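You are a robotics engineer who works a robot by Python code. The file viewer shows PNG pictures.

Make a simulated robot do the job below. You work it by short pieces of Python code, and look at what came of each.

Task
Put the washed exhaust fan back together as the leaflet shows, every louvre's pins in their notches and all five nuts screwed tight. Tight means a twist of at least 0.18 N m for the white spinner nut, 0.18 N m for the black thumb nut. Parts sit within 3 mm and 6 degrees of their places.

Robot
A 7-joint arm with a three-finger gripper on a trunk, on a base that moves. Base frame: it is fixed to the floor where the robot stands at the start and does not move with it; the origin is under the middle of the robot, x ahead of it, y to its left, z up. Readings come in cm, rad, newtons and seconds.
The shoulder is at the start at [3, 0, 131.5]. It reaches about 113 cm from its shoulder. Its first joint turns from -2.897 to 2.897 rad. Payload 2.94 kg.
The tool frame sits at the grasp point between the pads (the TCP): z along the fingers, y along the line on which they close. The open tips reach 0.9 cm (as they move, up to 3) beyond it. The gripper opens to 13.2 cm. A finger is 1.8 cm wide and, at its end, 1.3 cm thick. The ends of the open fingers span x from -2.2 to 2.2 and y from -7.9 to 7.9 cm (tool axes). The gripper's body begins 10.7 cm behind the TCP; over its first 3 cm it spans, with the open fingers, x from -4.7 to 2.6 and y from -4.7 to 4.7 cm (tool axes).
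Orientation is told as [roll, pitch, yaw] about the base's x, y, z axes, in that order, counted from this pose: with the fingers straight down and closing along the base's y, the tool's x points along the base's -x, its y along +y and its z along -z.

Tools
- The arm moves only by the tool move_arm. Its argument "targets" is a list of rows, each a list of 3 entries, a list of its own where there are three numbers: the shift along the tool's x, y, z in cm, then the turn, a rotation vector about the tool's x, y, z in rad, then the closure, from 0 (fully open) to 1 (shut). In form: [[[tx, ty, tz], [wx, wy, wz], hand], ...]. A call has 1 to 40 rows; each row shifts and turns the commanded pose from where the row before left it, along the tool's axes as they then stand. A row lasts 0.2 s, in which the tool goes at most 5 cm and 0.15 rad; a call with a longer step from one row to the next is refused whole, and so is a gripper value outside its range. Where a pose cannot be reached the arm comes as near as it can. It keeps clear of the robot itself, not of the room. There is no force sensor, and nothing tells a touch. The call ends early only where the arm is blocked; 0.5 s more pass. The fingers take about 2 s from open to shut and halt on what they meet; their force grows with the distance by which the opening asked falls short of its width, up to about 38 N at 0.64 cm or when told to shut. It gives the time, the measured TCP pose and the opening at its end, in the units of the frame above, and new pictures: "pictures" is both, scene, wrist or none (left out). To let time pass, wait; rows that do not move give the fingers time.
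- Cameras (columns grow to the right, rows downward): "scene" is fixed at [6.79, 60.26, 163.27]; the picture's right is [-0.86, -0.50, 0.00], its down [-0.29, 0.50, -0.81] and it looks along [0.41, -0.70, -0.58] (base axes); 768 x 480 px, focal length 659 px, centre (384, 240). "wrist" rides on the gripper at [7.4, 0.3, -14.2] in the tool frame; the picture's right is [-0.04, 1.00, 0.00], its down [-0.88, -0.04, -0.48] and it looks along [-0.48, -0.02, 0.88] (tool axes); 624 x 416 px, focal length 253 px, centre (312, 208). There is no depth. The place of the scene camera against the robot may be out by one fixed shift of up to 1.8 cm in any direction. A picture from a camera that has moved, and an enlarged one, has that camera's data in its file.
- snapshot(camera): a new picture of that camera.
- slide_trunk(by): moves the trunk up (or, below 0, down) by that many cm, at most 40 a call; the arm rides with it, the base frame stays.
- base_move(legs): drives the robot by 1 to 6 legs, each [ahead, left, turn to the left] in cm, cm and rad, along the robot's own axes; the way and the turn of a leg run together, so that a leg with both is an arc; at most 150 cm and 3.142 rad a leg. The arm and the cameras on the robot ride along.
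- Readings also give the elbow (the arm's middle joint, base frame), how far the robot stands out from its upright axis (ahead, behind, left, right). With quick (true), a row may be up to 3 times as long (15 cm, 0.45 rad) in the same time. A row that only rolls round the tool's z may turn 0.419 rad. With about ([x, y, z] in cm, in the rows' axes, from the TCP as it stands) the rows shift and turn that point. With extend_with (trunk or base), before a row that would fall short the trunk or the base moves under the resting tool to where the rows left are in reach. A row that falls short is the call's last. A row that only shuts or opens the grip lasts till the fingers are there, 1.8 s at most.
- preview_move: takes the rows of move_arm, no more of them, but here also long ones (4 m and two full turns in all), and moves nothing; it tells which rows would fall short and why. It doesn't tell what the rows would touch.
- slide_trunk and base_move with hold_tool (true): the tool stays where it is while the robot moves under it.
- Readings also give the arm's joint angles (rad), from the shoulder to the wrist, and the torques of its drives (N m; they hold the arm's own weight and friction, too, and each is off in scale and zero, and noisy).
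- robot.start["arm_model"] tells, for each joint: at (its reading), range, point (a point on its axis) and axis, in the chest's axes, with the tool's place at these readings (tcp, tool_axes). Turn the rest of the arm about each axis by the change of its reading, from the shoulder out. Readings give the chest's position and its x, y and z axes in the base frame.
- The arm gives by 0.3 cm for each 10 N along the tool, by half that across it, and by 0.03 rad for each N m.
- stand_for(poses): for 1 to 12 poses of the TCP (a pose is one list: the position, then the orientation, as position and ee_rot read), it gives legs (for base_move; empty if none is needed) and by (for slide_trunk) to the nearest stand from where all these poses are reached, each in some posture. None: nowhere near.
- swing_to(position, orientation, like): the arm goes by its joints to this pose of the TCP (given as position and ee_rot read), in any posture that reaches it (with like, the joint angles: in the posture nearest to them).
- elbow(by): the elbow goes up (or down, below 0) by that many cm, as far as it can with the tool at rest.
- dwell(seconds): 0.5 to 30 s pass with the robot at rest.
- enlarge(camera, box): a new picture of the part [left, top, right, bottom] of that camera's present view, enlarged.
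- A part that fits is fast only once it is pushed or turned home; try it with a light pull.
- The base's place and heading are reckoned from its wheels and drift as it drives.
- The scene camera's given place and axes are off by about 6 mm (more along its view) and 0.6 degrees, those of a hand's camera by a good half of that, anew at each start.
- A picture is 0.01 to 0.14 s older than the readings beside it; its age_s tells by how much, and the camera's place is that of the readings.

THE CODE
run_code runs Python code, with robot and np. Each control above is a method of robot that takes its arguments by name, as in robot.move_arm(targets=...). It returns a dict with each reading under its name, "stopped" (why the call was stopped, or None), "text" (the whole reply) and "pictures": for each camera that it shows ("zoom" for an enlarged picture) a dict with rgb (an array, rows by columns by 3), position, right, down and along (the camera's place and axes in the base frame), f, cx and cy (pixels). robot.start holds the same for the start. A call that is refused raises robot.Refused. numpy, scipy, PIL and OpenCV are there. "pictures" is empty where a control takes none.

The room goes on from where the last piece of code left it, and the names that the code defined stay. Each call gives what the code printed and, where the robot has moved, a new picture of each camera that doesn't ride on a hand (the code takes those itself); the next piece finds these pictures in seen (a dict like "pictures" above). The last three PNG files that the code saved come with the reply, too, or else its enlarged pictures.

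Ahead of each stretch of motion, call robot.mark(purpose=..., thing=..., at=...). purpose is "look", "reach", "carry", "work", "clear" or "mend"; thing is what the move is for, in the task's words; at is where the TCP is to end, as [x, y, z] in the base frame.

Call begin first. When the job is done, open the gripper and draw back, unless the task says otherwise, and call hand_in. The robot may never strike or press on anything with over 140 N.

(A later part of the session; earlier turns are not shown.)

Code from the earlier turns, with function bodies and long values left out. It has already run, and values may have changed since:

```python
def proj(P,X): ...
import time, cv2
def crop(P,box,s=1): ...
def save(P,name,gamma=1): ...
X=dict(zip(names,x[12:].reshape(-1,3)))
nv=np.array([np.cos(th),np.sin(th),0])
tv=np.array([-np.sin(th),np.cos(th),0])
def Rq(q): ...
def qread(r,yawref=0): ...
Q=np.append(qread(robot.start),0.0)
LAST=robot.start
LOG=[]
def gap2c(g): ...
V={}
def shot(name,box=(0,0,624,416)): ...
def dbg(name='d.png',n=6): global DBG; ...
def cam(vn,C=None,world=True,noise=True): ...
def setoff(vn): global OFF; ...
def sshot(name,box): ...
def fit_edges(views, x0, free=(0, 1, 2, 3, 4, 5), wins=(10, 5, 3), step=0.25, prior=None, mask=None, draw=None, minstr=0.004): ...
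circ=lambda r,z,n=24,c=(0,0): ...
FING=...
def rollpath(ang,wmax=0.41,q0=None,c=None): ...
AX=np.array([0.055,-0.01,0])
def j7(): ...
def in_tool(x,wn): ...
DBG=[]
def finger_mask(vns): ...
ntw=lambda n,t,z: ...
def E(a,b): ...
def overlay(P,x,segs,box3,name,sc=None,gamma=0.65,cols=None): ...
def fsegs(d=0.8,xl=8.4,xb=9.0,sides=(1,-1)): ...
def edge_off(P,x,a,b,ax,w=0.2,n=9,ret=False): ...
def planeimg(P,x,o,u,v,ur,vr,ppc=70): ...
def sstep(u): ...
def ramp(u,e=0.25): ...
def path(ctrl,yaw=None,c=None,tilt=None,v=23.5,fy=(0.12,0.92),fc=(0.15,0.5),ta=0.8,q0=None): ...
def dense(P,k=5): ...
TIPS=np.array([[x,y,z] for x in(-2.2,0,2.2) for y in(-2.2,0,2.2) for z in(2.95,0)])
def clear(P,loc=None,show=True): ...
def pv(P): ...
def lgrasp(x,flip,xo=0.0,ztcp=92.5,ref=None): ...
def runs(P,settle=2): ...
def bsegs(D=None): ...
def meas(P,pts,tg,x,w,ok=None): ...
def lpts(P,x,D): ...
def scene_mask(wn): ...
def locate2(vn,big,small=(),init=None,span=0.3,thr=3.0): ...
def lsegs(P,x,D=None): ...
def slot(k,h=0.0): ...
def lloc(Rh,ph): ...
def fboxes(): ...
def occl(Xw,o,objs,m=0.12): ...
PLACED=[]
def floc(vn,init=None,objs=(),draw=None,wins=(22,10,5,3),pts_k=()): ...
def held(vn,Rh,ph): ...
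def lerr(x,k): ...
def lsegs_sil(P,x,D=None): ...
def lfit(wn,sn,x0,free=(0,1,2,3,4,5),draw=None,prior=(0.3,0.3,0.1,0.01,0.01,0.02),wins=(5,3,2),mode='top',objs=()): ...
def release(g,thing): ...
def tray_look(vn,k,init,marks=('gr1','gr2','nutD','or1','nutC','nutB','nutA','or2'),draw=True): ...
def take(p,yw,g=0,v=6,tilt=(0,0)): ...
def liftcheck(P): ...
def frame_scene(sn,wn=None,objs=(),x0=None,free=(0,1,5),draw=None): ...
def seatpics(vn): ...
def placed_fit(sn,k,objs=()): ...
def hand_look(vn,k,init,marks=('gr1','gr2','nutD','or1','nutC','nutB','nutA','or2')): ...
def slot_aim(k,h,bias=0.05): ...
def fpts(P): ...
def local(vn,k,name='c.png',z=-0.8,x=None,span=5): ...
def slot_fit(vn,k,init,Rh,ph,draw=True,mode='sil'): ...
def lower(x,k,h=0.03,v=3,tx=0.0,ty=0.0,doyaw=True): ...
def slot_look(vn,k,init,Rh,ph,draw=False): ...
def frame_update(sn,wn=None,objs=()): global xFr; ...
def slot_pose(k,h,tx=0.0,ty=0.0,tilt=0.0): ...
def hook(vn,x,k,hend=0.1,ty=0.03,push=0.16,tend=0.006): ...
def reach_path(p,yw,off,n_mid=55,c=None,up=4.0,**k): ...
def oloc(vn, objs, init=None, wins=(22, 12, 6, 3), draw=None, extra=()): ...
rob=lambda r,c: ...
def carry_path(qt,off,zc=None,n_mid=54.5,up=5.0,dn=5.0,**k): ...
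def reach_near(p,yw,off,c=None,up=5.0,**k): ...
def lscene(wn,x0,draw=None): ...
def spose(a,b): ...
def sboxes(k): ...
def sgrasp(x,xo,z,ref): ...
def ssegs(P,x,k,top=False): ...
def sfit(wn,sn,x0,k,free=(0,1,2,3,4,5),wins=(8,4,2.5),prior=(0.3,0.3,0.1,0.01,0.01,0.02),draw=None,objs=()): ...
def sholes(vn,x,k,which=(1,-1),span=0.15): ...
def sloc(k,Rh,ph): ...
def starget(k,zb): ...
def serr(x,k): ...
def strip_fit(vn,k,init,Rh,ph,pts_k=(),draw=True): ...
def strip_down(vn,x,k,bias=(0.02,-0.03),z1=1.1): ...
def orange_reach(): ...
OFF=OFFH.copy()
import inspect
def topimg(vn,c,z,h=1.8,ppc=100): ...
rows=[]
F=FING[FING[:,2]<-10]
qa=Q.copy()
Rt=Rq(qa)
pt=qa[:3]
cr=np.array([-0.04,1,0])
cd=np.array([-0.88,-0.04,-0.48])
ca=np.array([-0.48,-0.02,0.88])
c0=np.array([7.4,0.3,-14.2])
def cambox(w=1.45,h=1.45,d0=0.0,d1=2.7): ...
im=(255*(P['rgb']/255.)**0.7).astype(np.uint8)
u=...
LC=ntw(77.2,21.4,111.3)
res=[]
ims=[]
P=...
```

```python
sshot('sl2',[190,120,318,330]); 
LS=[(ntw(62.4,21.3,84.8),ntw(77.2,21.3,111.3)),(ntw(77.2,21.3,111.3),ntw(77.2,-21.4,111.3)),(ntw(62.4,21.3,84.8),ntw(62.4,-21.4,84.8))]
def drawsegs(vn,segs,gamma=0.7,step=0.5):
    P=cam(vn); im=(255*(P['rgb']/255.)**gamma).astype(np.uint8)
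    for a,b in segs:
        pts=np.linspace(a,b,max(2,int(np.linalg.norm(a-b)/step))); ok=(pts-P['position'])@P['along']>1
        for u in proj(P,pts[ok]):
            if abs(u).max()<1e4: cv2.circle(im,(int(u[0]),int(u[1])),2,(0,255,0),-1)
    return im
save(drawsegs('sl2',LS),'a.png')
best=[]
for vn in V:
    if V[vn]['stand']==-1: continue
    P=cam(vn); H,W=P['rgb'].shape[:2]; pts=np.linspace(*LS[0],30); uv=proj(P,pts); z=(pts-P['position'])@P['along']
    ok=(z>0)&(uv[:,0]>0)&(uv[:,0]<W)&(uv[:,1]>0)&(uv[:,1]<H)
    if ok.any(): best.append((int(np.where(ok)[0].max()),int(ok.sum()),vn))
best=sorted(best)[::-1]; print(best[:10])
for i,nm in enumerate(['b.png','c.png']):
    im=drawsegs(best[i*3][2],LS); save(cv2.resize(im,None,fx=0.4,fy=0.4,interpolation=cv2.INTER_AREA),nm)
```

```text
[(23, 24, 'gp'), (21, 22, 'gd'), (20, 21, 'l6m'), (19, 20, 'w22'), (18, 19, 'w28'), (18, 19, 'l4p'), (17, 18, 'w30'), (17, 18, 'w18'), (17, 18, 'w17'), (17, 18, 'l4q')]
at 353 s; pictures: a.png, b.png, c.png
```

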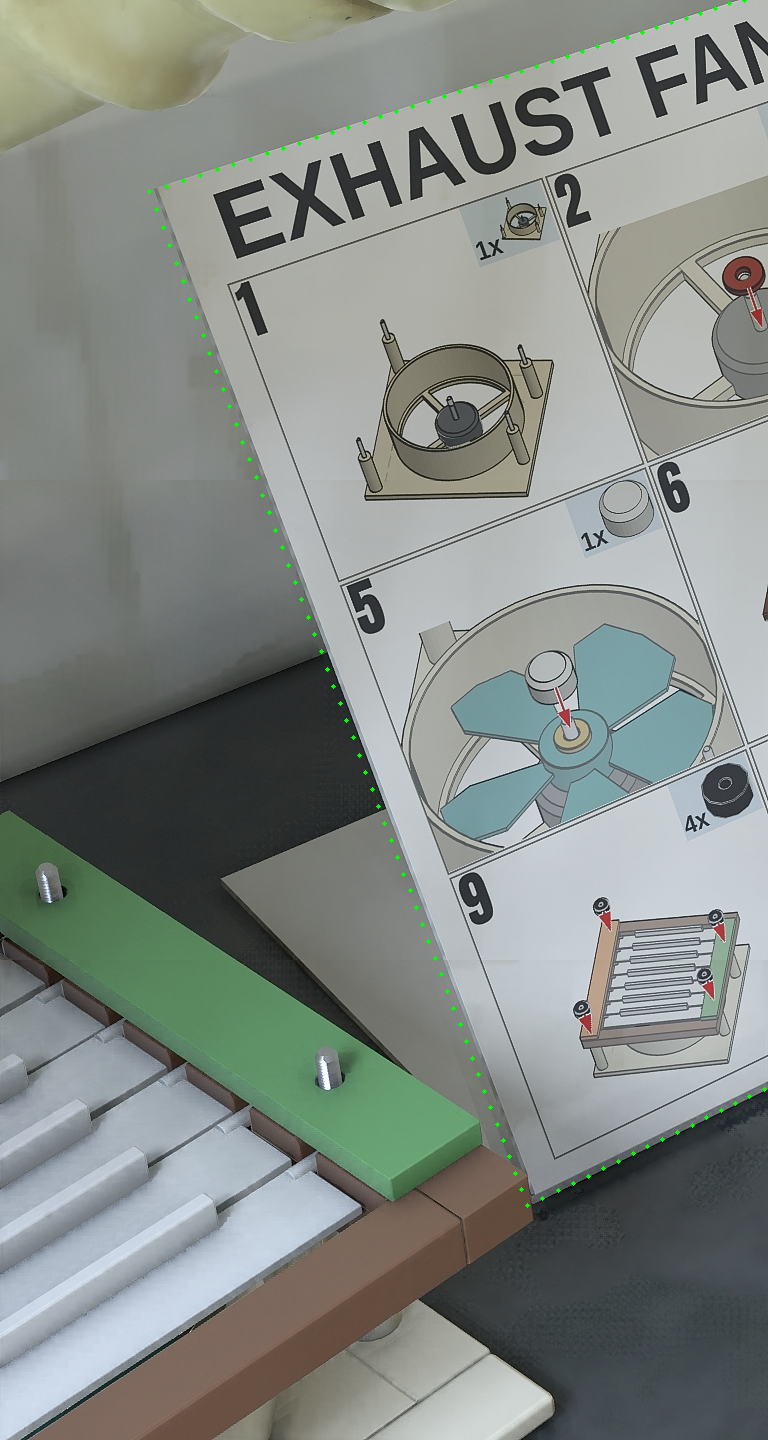

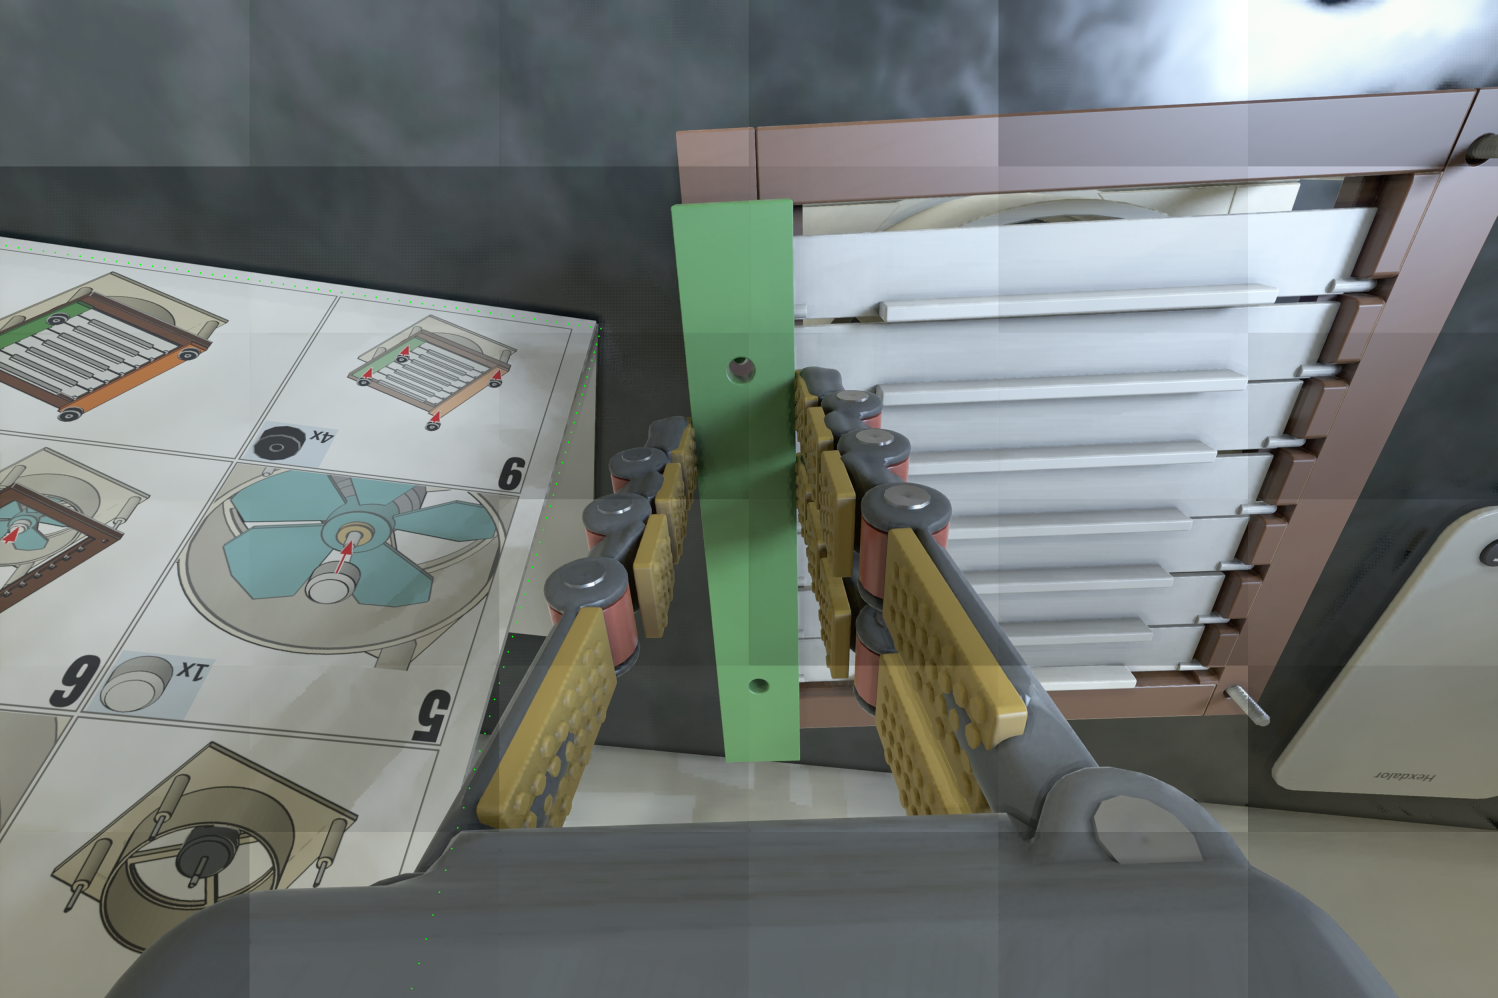

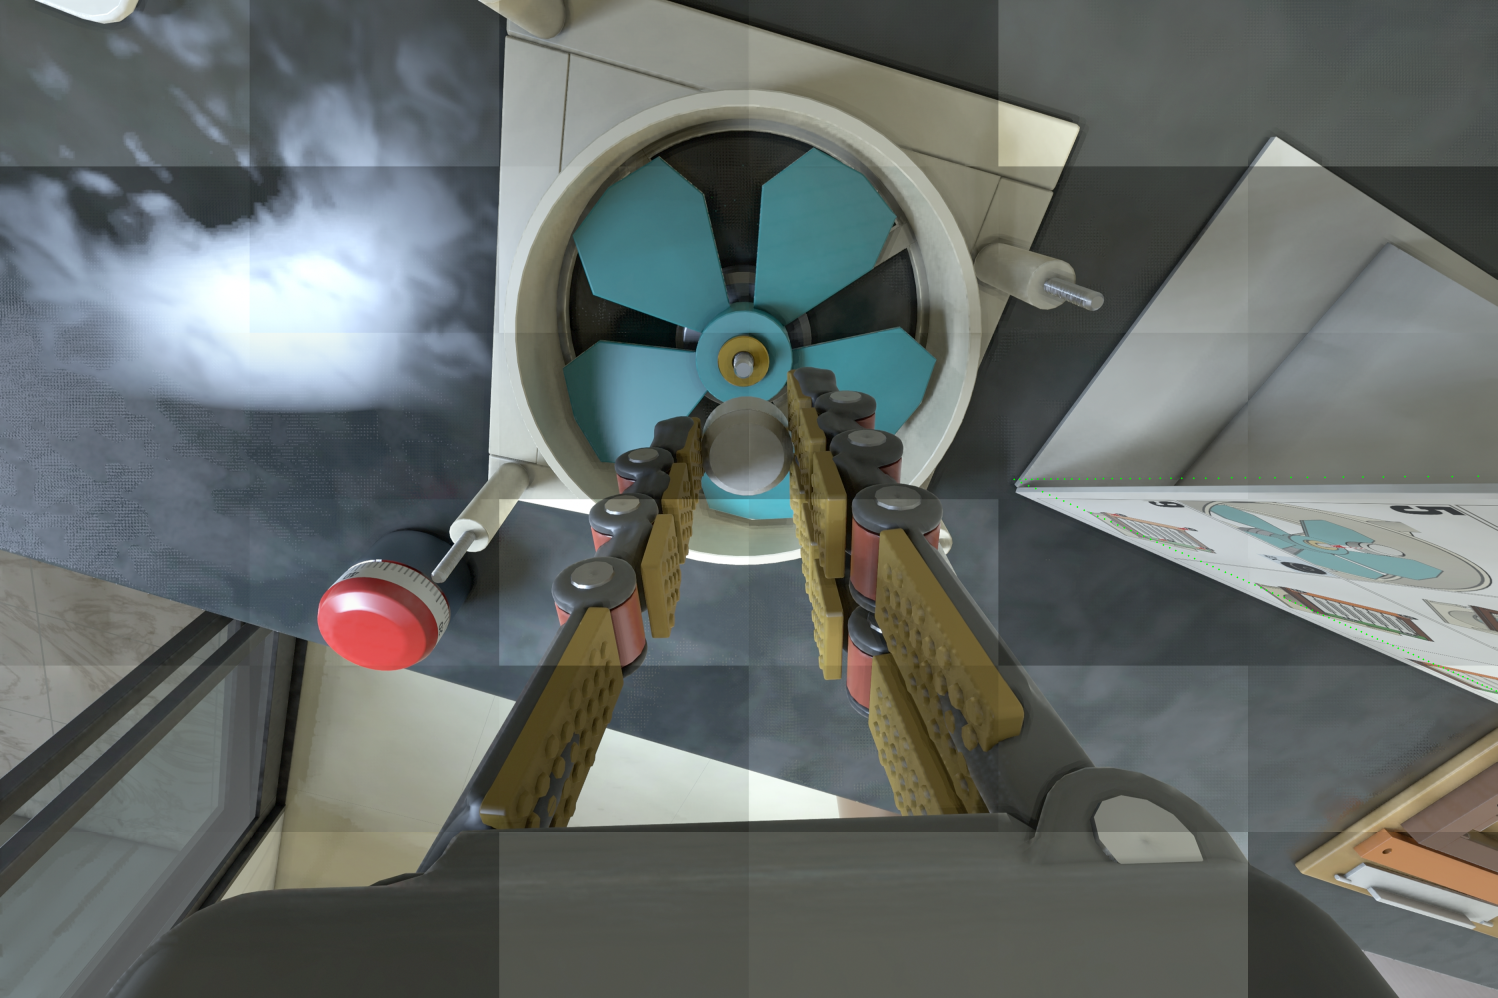

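```python
for i,(q,r) in enumerate(LOG):
    if np.hypot(q[0]-73.5,q[1]-13.6)<1.5 and 60<r['time_s']<160:
        m=qread(r,q[5]); print(i,r['time_s'],'z',round(q[2],3),'ez',(m-q[:6])[:3].round(2),'yaw',round(q[5],3),'eyaw',round(m[5]-q[5],4),'cmdgap',round(13.2*(1-q[6]),2),'gap',r['finger_gap'],'J7',r['joint angles'][6],'tau2',r['joint torques'][1],'tau7',r['joint torques'][6])
print(robot.start['arm_model'] if False else [ (j['range']) for j in robot.start['arm_model']['joints']] if 'joints' in robot.start['arm_model'] else robot.start['arm_model'])
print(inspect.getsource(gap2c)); print(FING.round(1).tolist()); print(TIPS.round(1).tolist())
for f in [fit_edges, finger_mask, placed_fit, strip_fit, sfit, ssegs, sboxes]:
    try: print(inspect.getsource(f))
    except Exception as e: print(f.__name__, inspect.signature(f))
print(type(PLACED), len(PLACED))
```

```text
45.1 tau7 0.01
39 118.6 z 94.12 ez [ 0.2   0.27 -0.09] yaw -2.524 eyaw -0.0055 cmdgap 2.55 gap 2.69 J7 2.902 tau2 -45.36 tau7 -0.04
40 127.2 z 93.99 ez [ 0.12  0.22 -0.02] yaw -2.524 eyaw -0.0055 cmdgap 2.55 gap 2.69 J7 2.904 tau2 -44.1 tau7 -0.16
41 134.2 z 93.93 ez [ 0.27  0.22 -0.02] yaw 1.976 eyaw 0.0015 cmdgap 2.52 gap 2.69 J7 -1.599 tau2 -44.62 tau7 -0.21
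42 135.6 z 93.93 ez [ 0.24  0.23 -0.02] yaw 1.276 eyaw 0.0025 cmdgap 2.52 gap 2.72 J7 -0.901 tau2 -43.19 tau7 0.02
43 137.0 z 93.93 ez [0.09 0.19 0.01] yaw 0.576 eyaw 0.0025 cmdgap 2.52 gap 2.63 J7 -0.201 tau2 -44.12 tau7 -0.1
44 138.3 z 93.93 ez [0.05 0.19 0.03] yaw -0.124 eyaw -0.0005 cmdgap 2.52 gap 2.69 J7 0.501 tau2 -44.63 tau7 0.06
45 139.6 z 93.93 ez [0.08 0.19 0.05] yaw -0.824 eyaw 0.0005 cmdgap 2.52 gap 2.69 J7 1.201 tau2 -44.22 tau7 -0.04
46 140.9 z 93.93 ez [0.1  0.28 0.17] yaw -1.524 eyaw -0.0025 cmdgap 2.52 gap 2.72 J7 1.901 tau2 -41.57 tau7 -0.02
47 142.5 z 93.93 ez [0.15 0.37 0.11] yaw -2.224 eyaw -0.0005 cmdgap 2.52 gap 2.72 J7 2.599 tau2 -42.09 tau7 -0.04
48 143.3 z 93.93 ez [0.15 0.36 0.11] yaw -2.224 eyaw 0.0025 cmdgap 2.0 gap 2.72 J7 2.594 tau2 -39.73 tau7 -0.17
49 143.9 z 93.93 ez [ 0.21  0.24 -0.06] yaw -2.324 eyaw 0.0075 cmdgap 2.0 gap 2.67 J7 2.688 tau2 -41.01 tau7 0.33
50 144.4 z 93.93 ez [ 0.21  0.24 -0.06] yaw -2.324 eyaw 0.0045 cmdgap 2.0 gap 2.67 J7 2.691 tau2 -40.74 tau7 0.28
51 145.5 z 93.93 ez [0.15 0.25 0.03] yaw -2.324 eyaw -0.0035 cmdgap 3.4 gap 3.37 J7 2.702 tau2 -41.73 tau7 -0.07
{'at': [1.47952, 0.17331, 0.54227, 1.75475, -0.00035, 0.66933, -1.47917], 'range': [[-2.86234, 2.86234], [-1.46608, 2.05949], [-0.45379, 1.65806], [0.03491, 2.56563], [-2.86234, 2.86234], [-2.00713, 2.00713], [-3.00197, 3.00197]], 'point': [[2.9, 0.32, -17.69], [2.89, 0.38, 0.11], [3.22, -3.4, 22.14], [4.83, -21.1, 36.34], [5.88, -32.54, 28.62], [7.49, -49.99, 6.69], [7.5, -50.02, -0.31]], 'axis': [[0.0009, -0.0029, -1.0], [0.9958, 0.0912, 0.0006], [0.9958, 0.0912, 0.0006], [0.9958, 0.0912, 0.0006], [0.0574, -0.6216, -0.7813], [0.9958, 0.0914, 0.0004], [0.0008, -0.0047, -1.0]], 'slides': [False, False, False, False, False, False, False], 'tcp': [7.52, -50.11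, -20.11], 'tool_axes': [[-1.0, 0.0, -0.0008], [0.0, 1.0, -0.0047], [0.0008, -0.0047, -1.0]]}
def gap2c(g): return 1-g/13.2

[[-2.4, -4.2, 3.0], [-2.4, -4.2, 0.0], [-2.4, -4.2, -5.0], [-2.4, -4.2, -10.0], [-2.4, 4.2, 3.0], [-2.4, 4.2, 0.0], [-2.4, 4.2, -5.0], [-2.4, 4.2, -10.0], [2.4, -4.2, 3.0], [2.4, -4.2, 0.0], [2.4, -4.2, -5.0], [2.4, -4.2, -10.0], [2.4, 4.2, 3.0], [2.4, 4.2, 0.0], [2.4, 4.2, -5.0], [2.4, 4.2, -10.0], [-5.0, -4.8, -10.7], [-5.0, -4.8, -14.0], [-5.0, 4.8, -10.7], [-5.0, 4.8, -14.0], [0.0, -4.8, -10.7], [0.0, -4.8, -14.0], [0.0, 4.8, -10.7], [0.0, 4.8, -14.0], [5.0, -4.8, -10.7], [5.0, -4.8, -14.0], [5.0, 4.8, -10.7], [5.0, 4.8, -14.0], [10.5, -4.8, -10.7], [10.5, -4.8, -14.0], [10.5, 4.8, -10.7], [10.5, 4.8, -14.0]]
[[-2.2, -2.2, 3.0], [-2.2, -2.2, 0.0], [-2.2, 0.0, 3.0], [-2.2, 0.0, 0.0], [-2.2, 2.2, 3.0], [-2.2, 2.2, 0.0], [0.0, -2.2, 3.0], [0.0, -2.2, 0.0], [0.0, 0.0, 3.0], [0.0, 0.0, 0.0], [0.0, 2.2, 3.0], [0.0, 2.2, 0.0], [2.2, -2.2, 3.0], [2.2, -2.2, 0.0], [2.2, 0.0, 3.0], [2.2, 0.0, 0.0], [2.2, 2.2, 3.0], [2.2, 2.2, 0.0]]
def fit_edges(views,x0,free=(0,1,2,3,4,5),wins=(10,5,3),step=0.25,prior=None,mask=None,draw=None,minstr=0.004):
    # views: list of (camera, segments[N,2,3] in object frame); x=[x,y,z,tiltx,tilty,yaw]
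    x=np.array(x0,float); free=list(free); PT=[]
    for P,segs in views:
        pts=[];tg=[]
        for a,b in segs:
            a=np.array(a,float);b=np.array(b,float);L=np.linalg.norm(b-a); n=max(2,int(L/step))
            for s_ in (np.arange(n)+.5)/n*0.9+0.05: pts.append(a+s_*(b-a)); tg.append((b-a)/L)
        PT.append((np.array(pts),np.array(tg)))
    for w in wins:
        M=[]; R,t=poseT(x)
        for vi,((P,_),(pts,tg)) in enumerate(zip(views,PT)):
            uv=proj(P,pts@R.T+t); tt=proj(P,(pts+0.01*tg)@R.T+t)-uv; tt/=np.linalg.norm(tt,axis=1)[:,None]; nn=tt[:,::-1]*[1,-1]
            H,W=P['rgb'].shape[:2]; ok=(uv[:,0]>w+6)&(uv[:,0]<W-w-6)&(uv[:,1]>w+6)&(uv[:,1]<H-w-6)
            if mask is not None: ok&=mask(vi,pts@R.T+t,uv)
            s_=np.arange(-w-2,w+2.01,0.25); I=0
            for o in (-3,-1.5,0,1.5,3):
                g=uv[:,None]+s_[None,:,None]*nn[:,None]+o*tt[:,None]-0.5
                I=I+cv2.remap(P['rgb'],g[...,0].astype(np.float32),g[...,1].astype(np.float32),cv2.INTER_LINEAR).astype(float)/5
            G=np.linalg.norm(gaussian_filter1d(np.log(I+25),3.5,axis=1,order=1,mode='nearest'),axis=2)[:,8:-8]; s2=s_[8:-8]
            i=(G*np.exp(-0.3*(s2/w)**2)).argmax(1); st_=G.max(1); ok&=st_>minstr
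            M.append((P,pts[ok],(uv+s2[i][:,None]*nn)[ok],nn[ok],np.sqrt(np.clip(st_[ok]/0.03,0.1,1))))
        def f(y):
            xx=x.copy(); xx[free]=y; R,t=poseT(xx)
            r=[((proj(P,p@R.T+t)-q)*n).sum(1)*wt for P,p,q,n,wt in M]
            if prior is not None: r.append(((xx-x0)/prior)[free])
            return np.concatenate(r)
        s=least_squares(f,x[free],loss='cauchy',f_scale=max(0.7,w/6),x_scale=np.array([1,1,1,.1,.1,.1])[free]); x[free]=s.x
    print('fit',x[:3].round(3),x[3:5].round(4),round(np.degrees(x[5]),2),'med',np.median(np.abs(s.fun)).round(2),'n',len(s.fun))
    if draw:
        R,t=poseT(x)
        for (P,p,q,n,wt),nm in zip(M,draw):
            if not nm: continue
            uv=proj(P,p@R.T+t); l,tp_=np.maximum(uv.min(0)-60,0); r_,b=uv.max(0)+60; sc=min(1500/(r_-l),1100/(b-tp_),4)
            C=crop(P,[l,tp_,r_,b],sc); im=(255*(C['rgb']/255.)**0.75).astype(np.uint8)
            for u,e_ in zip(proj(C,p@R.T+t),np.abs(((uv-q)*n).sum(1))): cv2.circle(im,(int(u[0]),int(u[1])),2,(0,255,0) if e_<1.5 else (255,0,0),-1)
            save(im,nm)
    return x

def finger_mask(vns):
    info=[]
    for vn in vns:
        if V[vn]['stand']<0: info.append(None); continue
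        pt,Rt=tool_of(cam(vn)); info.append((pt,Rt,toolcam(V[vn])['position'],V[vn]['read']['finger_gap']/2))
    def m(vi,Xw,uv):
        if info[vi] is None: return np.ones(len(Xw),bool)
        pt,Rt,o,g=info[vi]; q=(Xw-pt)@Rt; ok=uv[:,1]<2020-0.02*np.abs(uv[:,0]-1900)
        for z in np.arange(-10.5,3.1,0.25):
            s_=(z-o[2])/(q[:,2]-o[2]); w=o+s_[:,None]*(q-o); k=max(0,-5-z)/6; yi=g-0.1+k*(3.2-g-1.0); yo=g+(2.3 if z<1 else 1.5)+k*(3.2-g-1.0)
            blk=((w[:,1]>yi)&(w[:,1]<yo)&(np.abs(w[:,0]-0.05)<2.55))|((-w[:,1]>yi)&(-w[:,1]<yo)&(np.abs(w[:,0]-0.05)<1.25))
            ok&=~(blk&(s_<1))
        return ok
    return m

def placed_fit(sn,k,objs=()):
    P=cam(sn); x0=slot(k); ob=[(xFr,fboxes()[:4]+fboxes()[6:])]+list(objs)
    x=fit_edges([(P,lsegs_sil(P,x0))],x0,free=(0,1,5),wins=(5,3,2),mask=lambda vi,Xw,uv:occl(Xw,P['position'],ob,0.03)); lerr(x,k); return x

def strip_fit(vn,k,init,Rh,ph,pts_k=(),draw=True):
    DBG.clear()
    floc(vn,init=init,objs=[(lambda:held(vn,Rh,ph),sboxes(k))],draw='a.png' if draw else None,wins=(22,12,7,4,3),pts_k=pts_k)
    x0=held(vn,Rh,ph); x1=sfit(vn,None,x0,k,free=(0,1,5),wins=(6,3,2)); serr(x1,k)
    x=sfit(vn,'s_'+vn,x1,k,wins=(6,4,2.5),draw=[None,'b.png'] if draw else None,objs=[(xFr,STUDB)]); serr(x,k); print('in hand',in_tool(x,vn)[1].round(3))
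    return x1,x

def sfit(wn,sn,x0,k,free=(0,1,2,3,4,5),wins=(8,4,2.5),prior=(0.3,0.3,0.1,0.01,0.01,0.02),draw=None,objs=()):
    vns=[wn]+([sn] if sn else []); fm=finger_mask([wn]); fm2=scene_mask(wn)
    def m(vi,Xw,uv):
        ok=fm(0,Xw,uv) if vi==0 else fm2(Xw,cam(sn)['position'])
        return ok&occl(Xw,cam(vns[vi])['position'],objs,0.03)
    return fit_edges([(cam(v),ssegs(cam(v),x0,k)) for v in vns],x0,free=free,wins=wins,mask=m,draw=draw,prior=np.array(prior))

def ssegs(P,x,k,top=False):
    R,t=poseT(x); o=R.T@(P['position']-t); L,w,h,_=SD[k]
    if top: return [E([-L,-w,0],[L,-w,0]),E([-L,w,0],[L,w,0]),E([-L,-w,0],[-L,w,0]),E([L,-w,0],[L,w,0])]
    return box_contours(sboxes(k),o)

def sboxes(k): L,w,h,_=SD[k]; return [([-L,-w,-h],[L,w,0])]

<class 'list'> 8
at 353 s; pictures: none, as the robot has not moved
```

```python
for i,(q,r) in list(enumerate(LOG))[30:41]:
    m=qread(r,q[5]); print(i,r['time_s'],'q',q[:3].round(2),'e',(m-q[:6])[:3].round(2),'yaw',round(q[5],3),'eyaw',round(m[5]-q[5],4),'cmdgap',round(13.2*(1-q[6]),2),'gap',r['finger_gap'],'J7',r['joint angles'][6],'tau2',r['joint torques'][1],'tau7',r['joint torques'][6])
# finer hand model
FING0=FING.copy()
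CB=np.array([c0+i*1.25*cr+j*1.25*cd-d*ca for i in(-1,0,1) for j in(-1,0,1) for d in(0,1.2,2.4)])
BODY=np.array([[x,y,z] for x in(-4.7,-1,2.6) for y in(-4.7,0,4.7) for z in(-10.7,-12,-13.5,-15,-17)])
FF=np.array([[x,y,z] for x in(-2.3,0,2.4) for y in(-4.2,4.2) for z in(3,0,-2.5,-5,-7.5,-10)])
ARM=np.array([[x,y,z] for x in(4,5.5,6.5) for y in(-1,1) for z in(-14.2,-16.5)])
FING=np.vstack([CB,BODY,FF,ARM])
def shoulder():
    b=np.array(LAST['robot x, y, heading']); return np.array([b[0]+3.2*np.cos(b[2]),b[1]+3.2*np.sin(b[2])])
def az(p): d=np.asarray(p)[...,:2]-shoulder(); return np.arctan2(d[...,1],d[...,0])
print('J7 check',az(Q[:2])-Q[5],LAST['joint angles'][6],LAST['robot x, y, heading'])
for k in('sNR','sFR','sNL'):
    q=Q.copy(); q[:3]=X[k]+[0,0,2.35]-OFF[:3]; q[5]=az(q[:2])+2.9; P=rollpath(5.8,q0=q); print(k,'R',np.linalg.norm(q[:2]-shoulder()).round(1)); clear(P,show=False)
NPHI=dict(nutA=8.4,nutB=8.4,nutC=2.6,nutD=8.6)
def yawopts(k,others,g=3.8):
    out=[]
    for yw in NPHI[k]+15+30*np.arange(-4,5):
        R=Rq([0,0,0,0,0,np.radians(yw)]); m=9
        for o,r_ in others:
            p=R.T@(X[o]-X[k])
            for (x0,x1,y0,y1) in[(-2.2,2.3,g/2,g/2+1.4),(-0.9,1,-g/2-1.4,-g/2)]:
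                m=min(m,np.hypot(max(x0-p[0],0,p[0]-x1),max(y0-p[1],0,p[1]-y1))-r_)
        out.append((round(yw,1),round(float(az(X[k])-np.radians(yw)),2),round(m,2)))
    print(k,[(float(a),b,float(c)) for a,b,c in out])
ped=[('red',1.0),('brass',1.0)]
yawopts('nutA',[('nutB',1.35)]); yawopts('nutB',[('nutC',1.35)]+ped); yawopts('nutC',[('nutD',1.35)]+ped); yawopts('nutD',ped)
```

```text
30 92.5 q [73.7  13.68 95.7 ] e [ 0.03  0.21 -0.03] yaw 3.246 eyaw -0.0033 cmdgap 2.3 gap 2.71 J7 -2.864 tau2 -42.58 tau7 -0.04
31 93.4 q [73.8  13.7  95.45] e [0.25 0.23 0.05] yaw 3.246 eyaw -0.0033 cmdgap 2.3 gap 2.71 J7 -2.866 tau2 -42.34 tau7 -0.05
32 94.8 q [73.7  13.7  95.05] e [0.22 0.18 0.01] yaw 3.246 eyaw -0.0033 cmdgap 2.3 gap 2.71 J7 -2.866 tau2 -42.24 tau7 -0.12
33 95.4 q [73.7  13.72 94.8 ] e [ 0.16  0.22 -0.02] yaw 3.246 eyaw -0.0033 cmdgap 2.3 gap 2.71 J7 -2.866 tau2 -41.27 tau7 -0.04
34 96.2 q [73.7  13.72 94.55] e [0.16 0.22 0.23] yaw 3.246 eyaw -0.0033 cmdgap 2.3 gap 2.71 J7 -2.866 tau2 -37.17 tau7 -0.16
35 98.9 q [73.7  13.72 94.55] e [-0.07  0.1   0.23] yaw 0.346 eyaw 0.0015 cmdgap 2.3 gap 2.71 J7 0.03 tau2 -40.02 tau7 -0.02
36 101.3 q [73.7  13.72 94.55] e [0.13 0.22 0.16] yaw -2.524 eyaw -0.0015 cmdgap 2.3 gap 2.71 J7 2.901 tau2 -39.9 tau7 0.07
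37 105.7 q [73.59 13.68 94.23] e [ 0.06  0.11 -0.14] yaw 3.276 eyaw -0.0003 cmdgap 3.5 gap 3.49 J7 -2.899 tau2 -41.9 tau7 -0.01
38 110.0 q [73.64 13.68 94.23] e [ 0.08  0.21 -0.15] yaw -2.524 eyaw -0.0035 cmdgap 2.55 gap 2.69 J7 2.899 tau2 -45.1 tau7 0.01
39 118.6 q [73.64 13.68 94.12] e [ 0.2   0.27 -0.09] yaw -2.524 eyaw -0.0055 cmdgap 2.55 gap 2.69 J7 2.902 tau2 -45.36 tau7 -0.04
40 127.2 q [73.64 13.68 93.99] e [ 0.12  0.22 -0.02] yaw -2.524 eyaw -0.0055 cmdgap 2.55 gap 2.69 J7 2.904 tau2 -44.1 tau7 -0.16
J7 check 0.5921202257478906 0.599 [-2.28, -7.66, -0.003]
sNR R 65.5
17 rows; leaflet 5.02 studs {'sFL': 9.61, 'sNL': 5.94, 'sFR': 8.6, 'sNR': 0.0}
sFR R 76.9
17 rows; leaflet 1.52 studs {'sFL': 8.57, 'sNL': 6.41, 'sFR': 0.0, 'sNR': 8.03}
sNL R 72.2
17 rows; leaflet 24.03 studs {'sFL': 9.61, 'sNL': 0.0, 'sFR': 19.48, 'sNR': 17.97}
nutA [(-96.6, 0.3, 4.08), (-66.6, -0.23, 2.76), (-36.6, -0.75, 3.08), (-6.6, -1.27, 3.08), (23.4, -1.8, 2.84), (53.4, -2.32, 4.18), (83.4, -2.84, 5.46), (113.4, -3.37, 3.97), (143.4, -3.89, 3.24)]
nutB [(-96.6, 0.36, 1.98), (-66.6, -0.17, 0.69), (-36.6, -0.69, -0.41), (-6.6, -1.21, 0.28), (23.4, -1.74, -0.3), (53.4, -2.26, 0.65), (83.4, -2.78, 1.89), (113.4, -3.31, 2.09), (143.4, -3.83, 0.56)]
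nutC [(-102.4, 0.48, -0.48), (-72.4, -0.04, -1.0), (-42.4, -0.56, -0.91), (-12.4, -1.09, -1.0), (17.6, -1.61, -0.06), (47.6, -2.13, 1.44), (77.6, -2.66, 0.92), (107.6, -3.18, -0.41), (137.6, -3.71, -0.91)]
nutD [(-96.4, 0.5, -1.0), (-66.4, -0.02, 0.01), (-36.4, -0.54, 0.79), (-6.4, -1.07, 0.64), (23.6, -1.59, -0.82), (53.6, -2.11, -1.0), (83.6, -2.64, -1.0), (113.6, -3.16, -1.0), (143.6, -3.68, 0.09)]
at 353 s; pictures: none, as the robot has not moved
```

```python
OT=np.array([-0.15,0.4,0.12,-0.002,0.004,-0.007])
def tcp_over(c,yw,z): return np.r_[(np.array([c[0],c[1],0])-Rq([0,0,0,0,0,yw])@[AX[0],AX[1],0])[:2],z]
ZG=87.29-1.0+2.96
ywA=np.radians(53.4); pA=tcp_over(X['nutA'],ywA,ZG+2.0)
Qs=Q.copy(); Q[6]=gap2c(4.0)
PA=reach_path(pA,ywA,OT,c=gap2c(3.8)); clear(PA); liftcheck(PA); print((az(PA[:,:2])-PA[:,5]).round(2)); Q[:]=Qs; pv(PA); print(AX)
```

```text
32 rows; leaflet 9.04 studs {'sFL': 9.61, 'sNL': 5.78, 'sFR': 11.77, 'sNR': 2.99}
[[59.9, 49.1, 97.4, -10.1], [59.5, 47.0, 100.7, -10.1], [58.0, 38.3, 101.5, -9.9], [56.5, 29.2, 101.5, -6.4], [55.0, 20.2, 101.3, -0.6], [53.6, 11.2, 100.9, 5.3], [52.2, 2.1, 100.3, 11.1], [50.9, -6.9, 99.7, 17.0], [49.7, -16.0, 99.1, 22.9], [48.5, -25.0, 98.4, 28.8], [47.4, -34.1, 97.7, 34.6], [46.3, -43.2, 97.0, 40.5], [45.4, -52.3, 96.3, 46.4], [44.7, -61.4, 95.7, 51.9], [44.3, -70.1, 94.3, 53.8], [44.2, -73.0, 91.3, 53.8]]
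at + 1.5 lateral 0.08 yaw 0.0
at + 3 lateral 1.72 yaw 0.0
[ 0.59  0.59  0.58  0.54  0.5   0.43  0.34  0.24  0.13  0.01 -0.11 -0.24 -0.38 -0.52 -0.67 -0.81 -0.96 -1.11 -1.25 -1.39 -1.53 -1.66 -1.78 -1.89 -2.   -2.11
 -2.2  -2.26 -2.3  -2.32 -2.33 -2.33]
every row is in reach
[ 0.055 -0.01   0.   ]
at 353 s; pictures: scene
```

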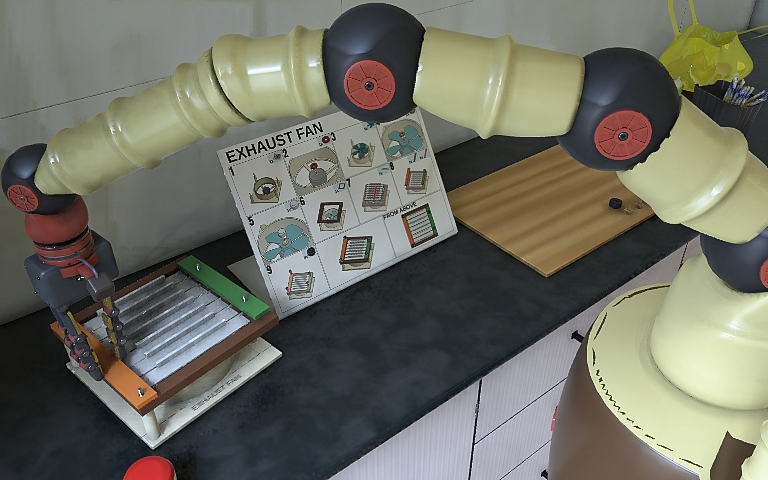

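```python
release(4.0,'orange strip')
robot.mark(purpose='reach',thing='black thumb nut',at=[float(v) for v in tcp_over(X['nutA'],ywA,ZG)])
PA=reach_path(pA,ywA,OT,c=gap2c(3.8)); runs(PA)
shot('nAh'); sshot('s10',[30,235,286,420]); save(V['s10'],'b.png'); save(cv2.resize(V['nAh']['rgb'],None,fx=0.4,fy=0.4,interpolation=cv2.INTER_AREA),'a.png',0.7)
```

```text
t 354.1 pos [73.91 24.46 97.06] err [ 0.41  0.1  -0.11] [-0.004   0.0008 -0.0104] gap 4.01 stop None
   J [-0.419, 0.944, 0.281, 0.815, -0.002, 1.096, 0.599] tau [1.6, -41.02, -26.12, -14.01, 0.17, 0.15, -0.08] chest [-1.58, -7.16, 122.62]
t 361.8 pos [ 14.54 -83.25  91.35] err [-0.59  0.79  0.22] [-0.003  0.001 -0.012] gap 3.8 stop None
   J [1.384, 0.901, 0.374, 0.913, 0.003, 0.948, -2.32] tau [0.99, -39.74, -25.04, -13.56, 0.01, 0.12, -0.02] chest [-2.26, -8.22, 122.56]
at 362 s; pictures: scene, b.png, a.png
```

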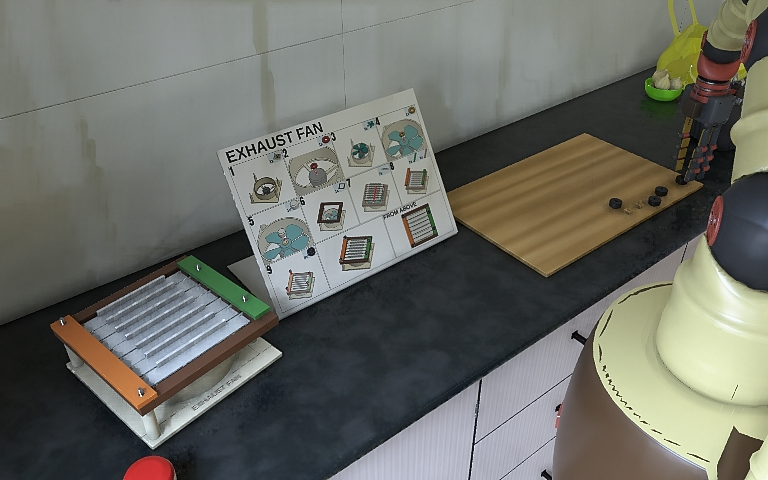

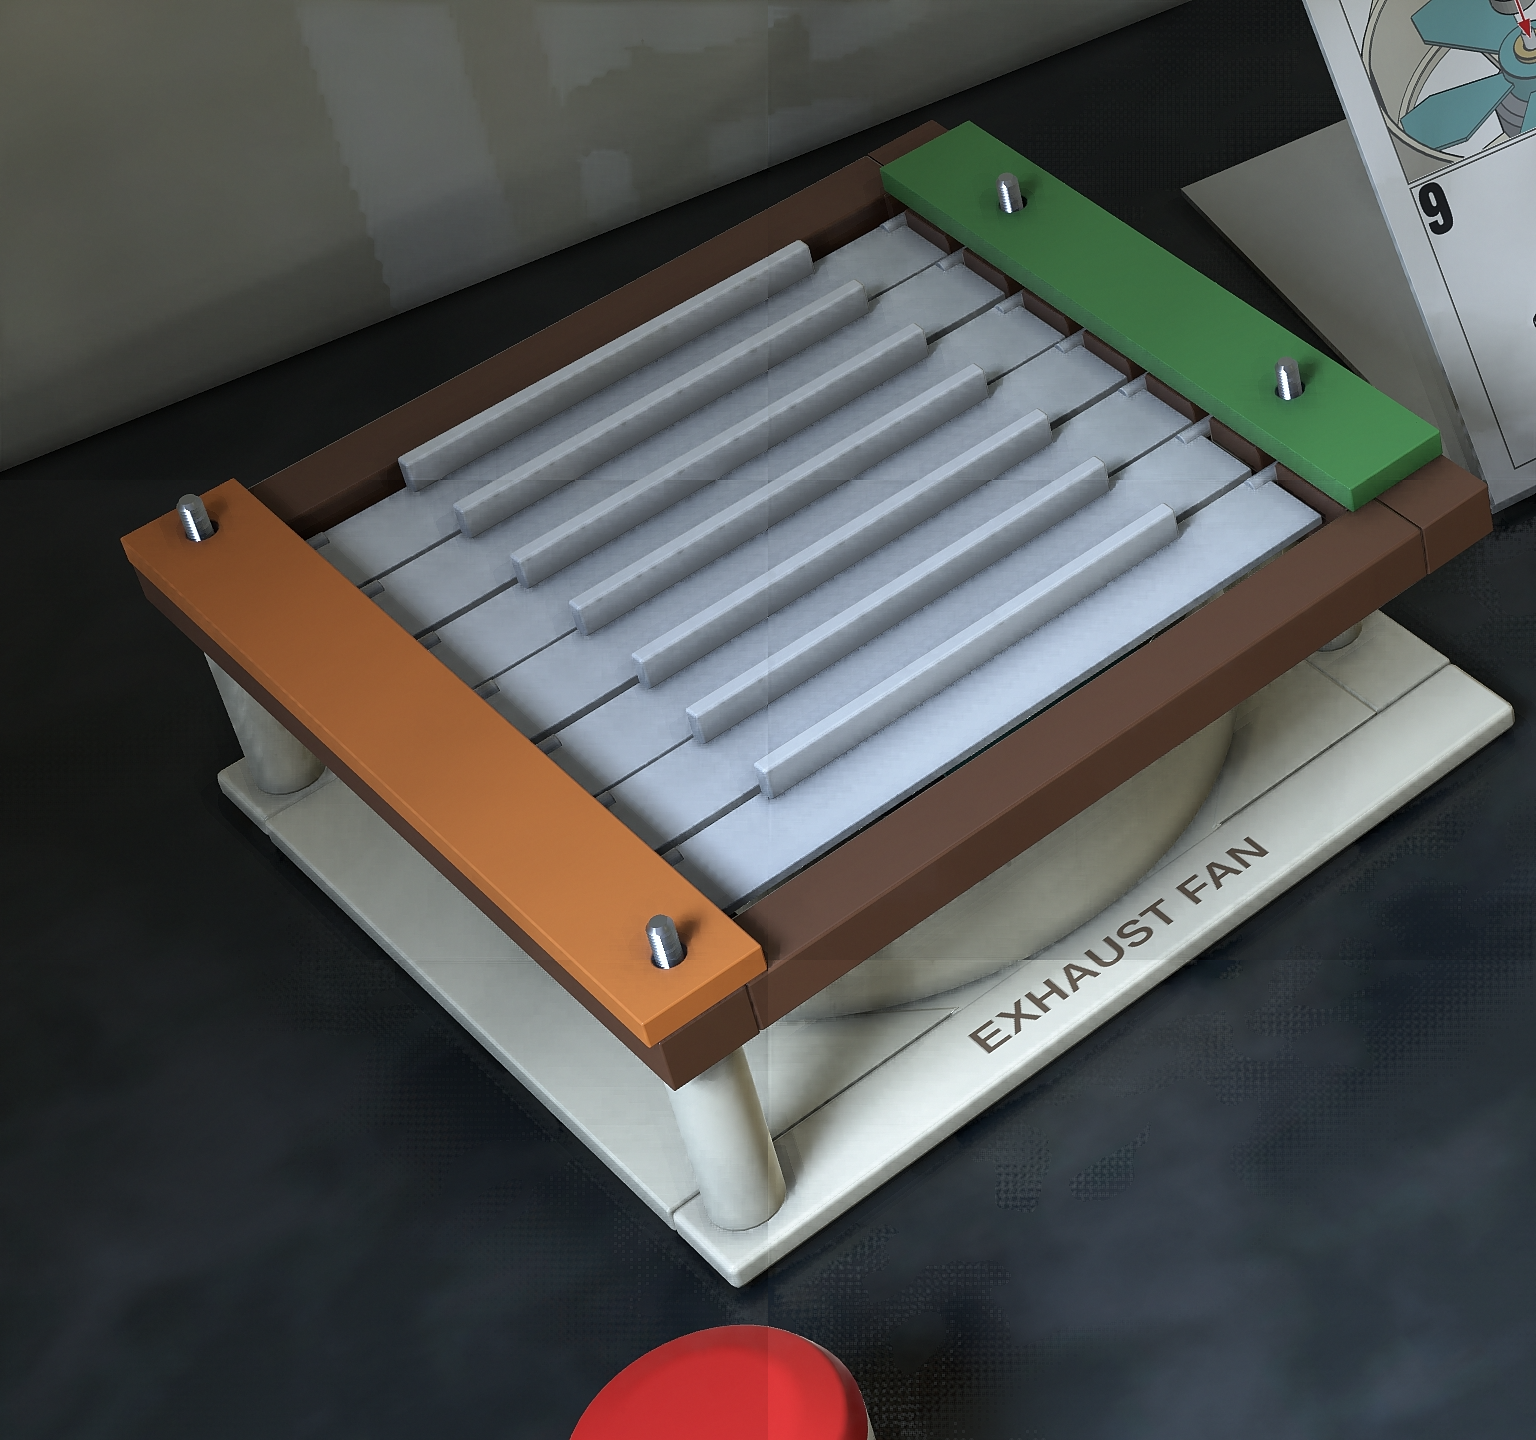

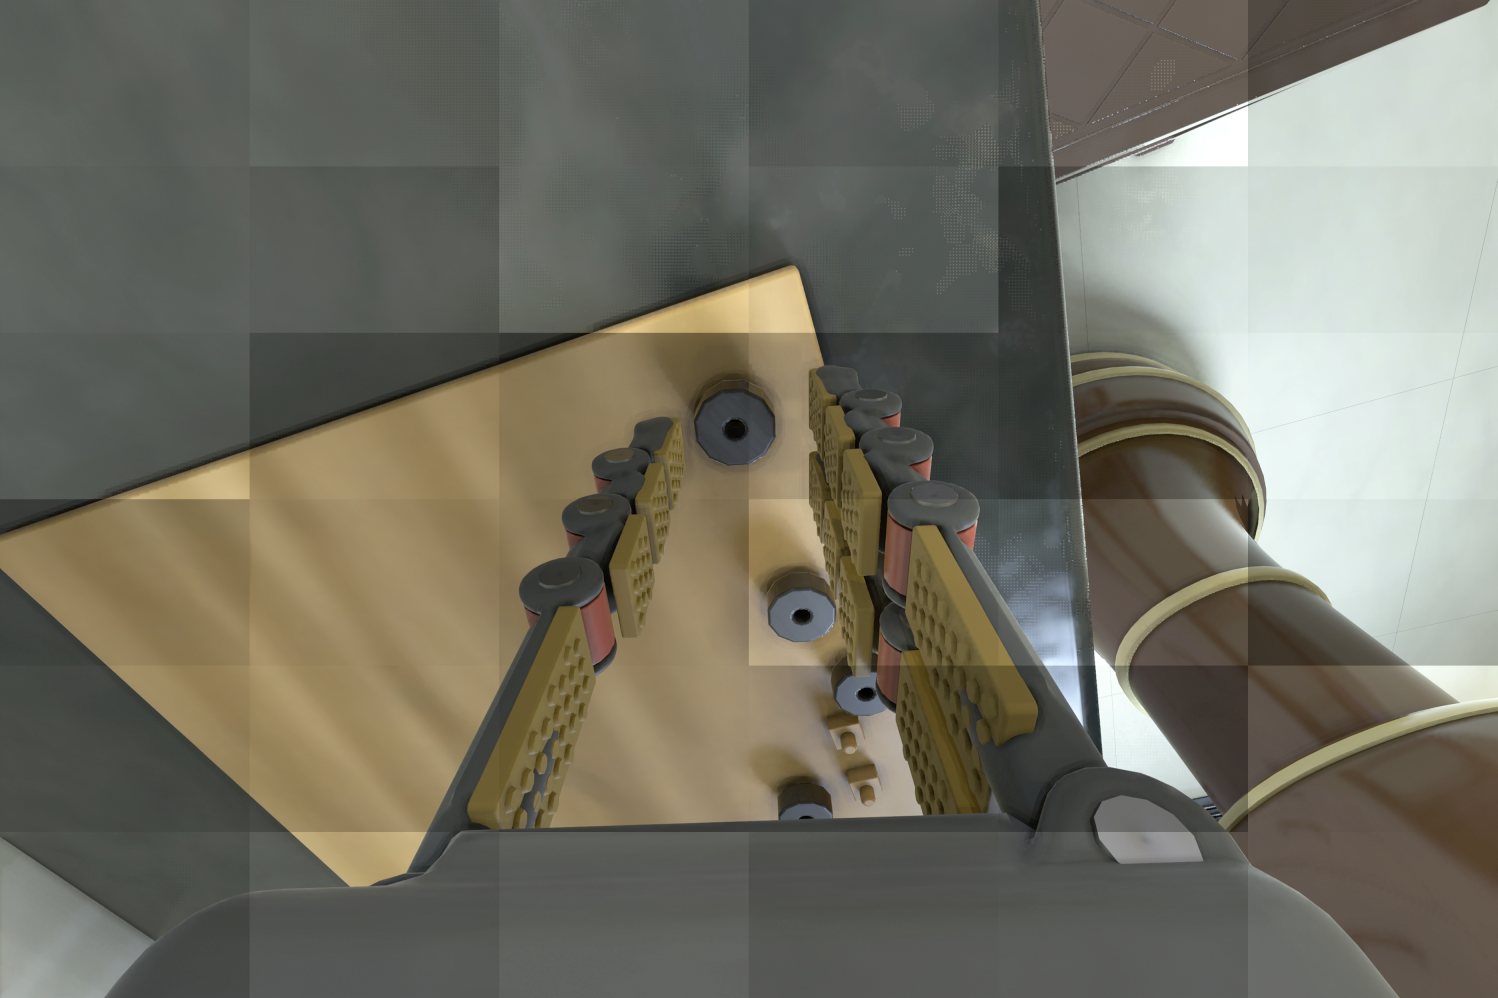

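```python
DBG.clear(); locate2('nAh',['nutA','nutB','nutC'],init='od',span=0.6); dbg('b.png')
def nsegs(r=1.335,z=0,hole=True):
    S=circ(r,z,12)
    return S+(circ(0.335,z,12) if hole else [])
def nfit(vn,c,phi,free=(0,1,5),wins=(8,4,3),draw=None,r=1.335,tilt=(0,0),mask=True):
    x=fit_edges([(cam(vn),nsegs(r))],np.r_[c,tilt,phi],free=free,wins=wins,step=0.08,draw=[draw] if draw else None,mask=finger_mask([vn]) if mask else None)
    Rh,ph=in_tool(x,vn); print('in tool',ph.round(3),'flat angle to tool y',round((np.degrees(np.arctan2(Rh[1,0],Rh[0,0]))+15+15)%30-15,1)); return x
x=nfit('nAh',X['nutA'],np.radians(8.4),draw='a.png'); x=nfit('nAh',X['nutA'],np.radians(8.4),free=(0,1,2,5))
```

```text
nAh noise [ 0.0718 -0.3074  0.0222 -0.     -0.0001 -0.0005] res {'nutA': 0.1, 'nutB': 0.1, 'nutC': 0.1}
off [-0.433   0.63    0.2317 -0.0016  0.0024 -0.0096]
fit [ 14.94  -83.699  87.301] [0. 0.] 9.2 med 0.63 n 120
in tool [ 0.092 -0.362  4.061] flat angle to tool y -0.9
fit [ 14.901 -83.745  87.434] [0. 0.] 8.81 med 0.29 n 120
in tool [ 0.152 -0.359  3.928] flat angle to tool y -0.6
at 362 s; pictures: b.png, a.png
```

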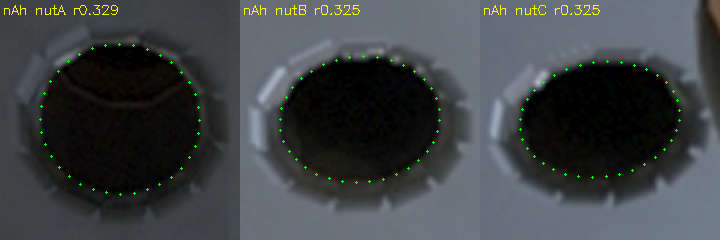

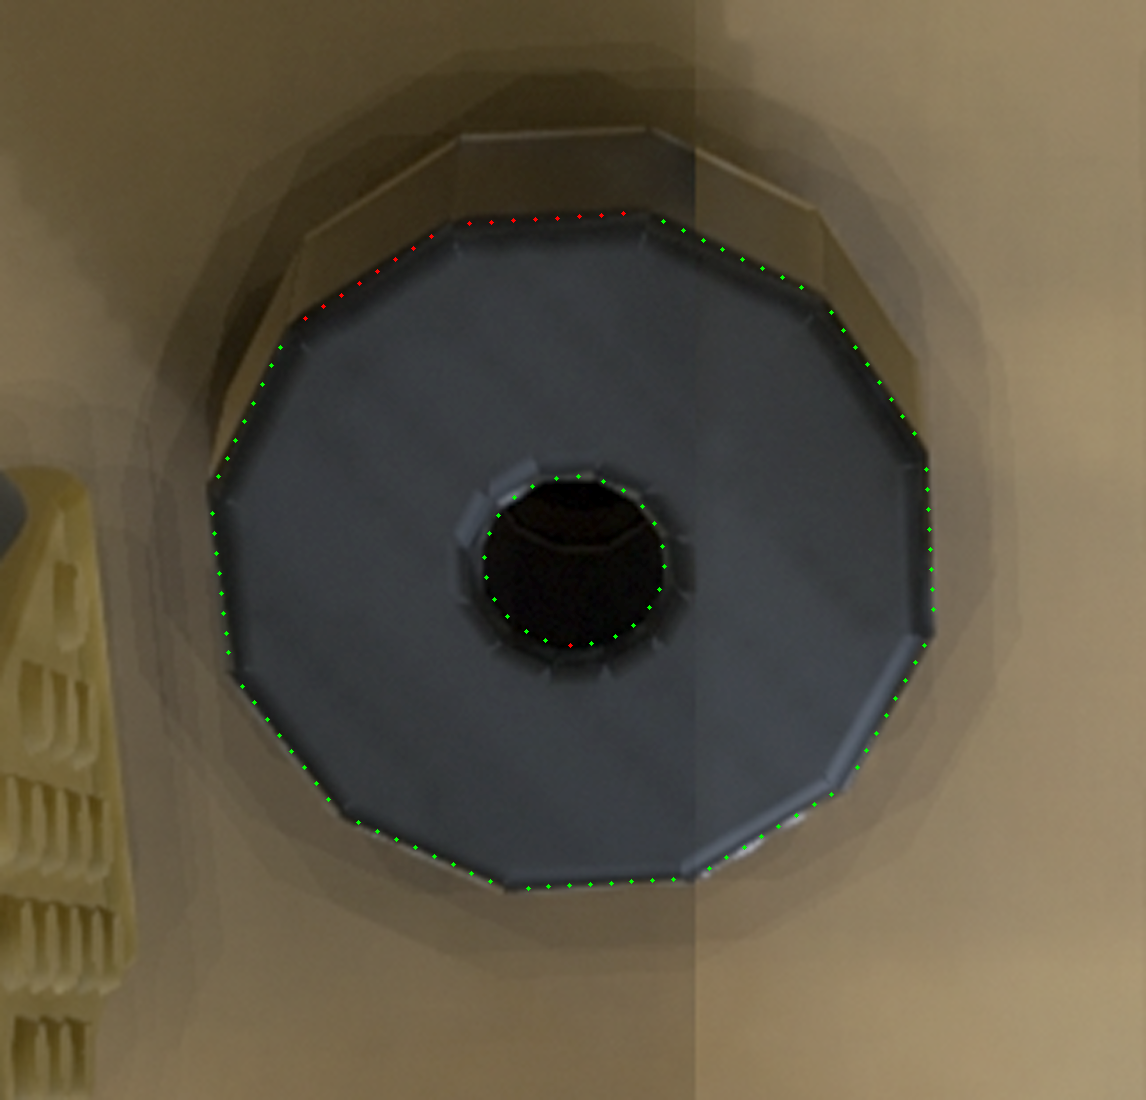

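```python
setoff('nAh'); ywA=np.radians(53.9)
take(tcp_over(X['nutA'],ywA,ZG),ywA,g=2.2)
shot('nAg'); DBG.clear(); locate2('nAg',['nutB','nutC'],init='nAh',span=0.4); dbg('b.png')
NR_=1.346
x=nfit('nAg',X['nutA'],np.radians(8.8),draw='a.png',r=NR_); x2=nfit('nAg',X['nutA'],np.radians(8.8),free=(0,1,2,5),r=NR_)
```

```text
OFF [-0.433   0.63    0.2317 -0.0016  0.0024 -0.0096]
corr [ 0.28 -0.23 -2.11] 0.0113
t 364.2 pos [ 15.   -83.47  89.19] err [-0.41  0.8   0.17] [ 0.0011  0.0029 -0.0063] gap 2.55 stop None
   J [1.377, 0.946, 0.368, 0.885, 0.0, 0.941, -2.328] tau [1.6, -40.23, -25.51, -12.92, 0.01, 0.25, -0.07] chest [-2.25, -8.23, 122.56]
nAg noise [-0.3416  0.1164 -0.1627  0.0001  0.0003 -0.0442] res {'nutB': 2.1, 'nutC': 2.4}
off [-0.6288  0.8336 -0.0063  0.004   0.0039 -0.0491]
fit [ 14.844 -83.655  87.301] [0. 0.] 10.65 med 0.83 n 81
in tool [ 0.141 -0.189  1.71 ] flat angle to tool y -4.0
fit [ 14.83  -83.67   87.353] [0. 0.] 10.21 med 0.73 n 80
in tool [ 0.161 -0.188  1.657] flat angle to tool y -3.6
at 364 s; pictures: scene, b.png, a.png
```

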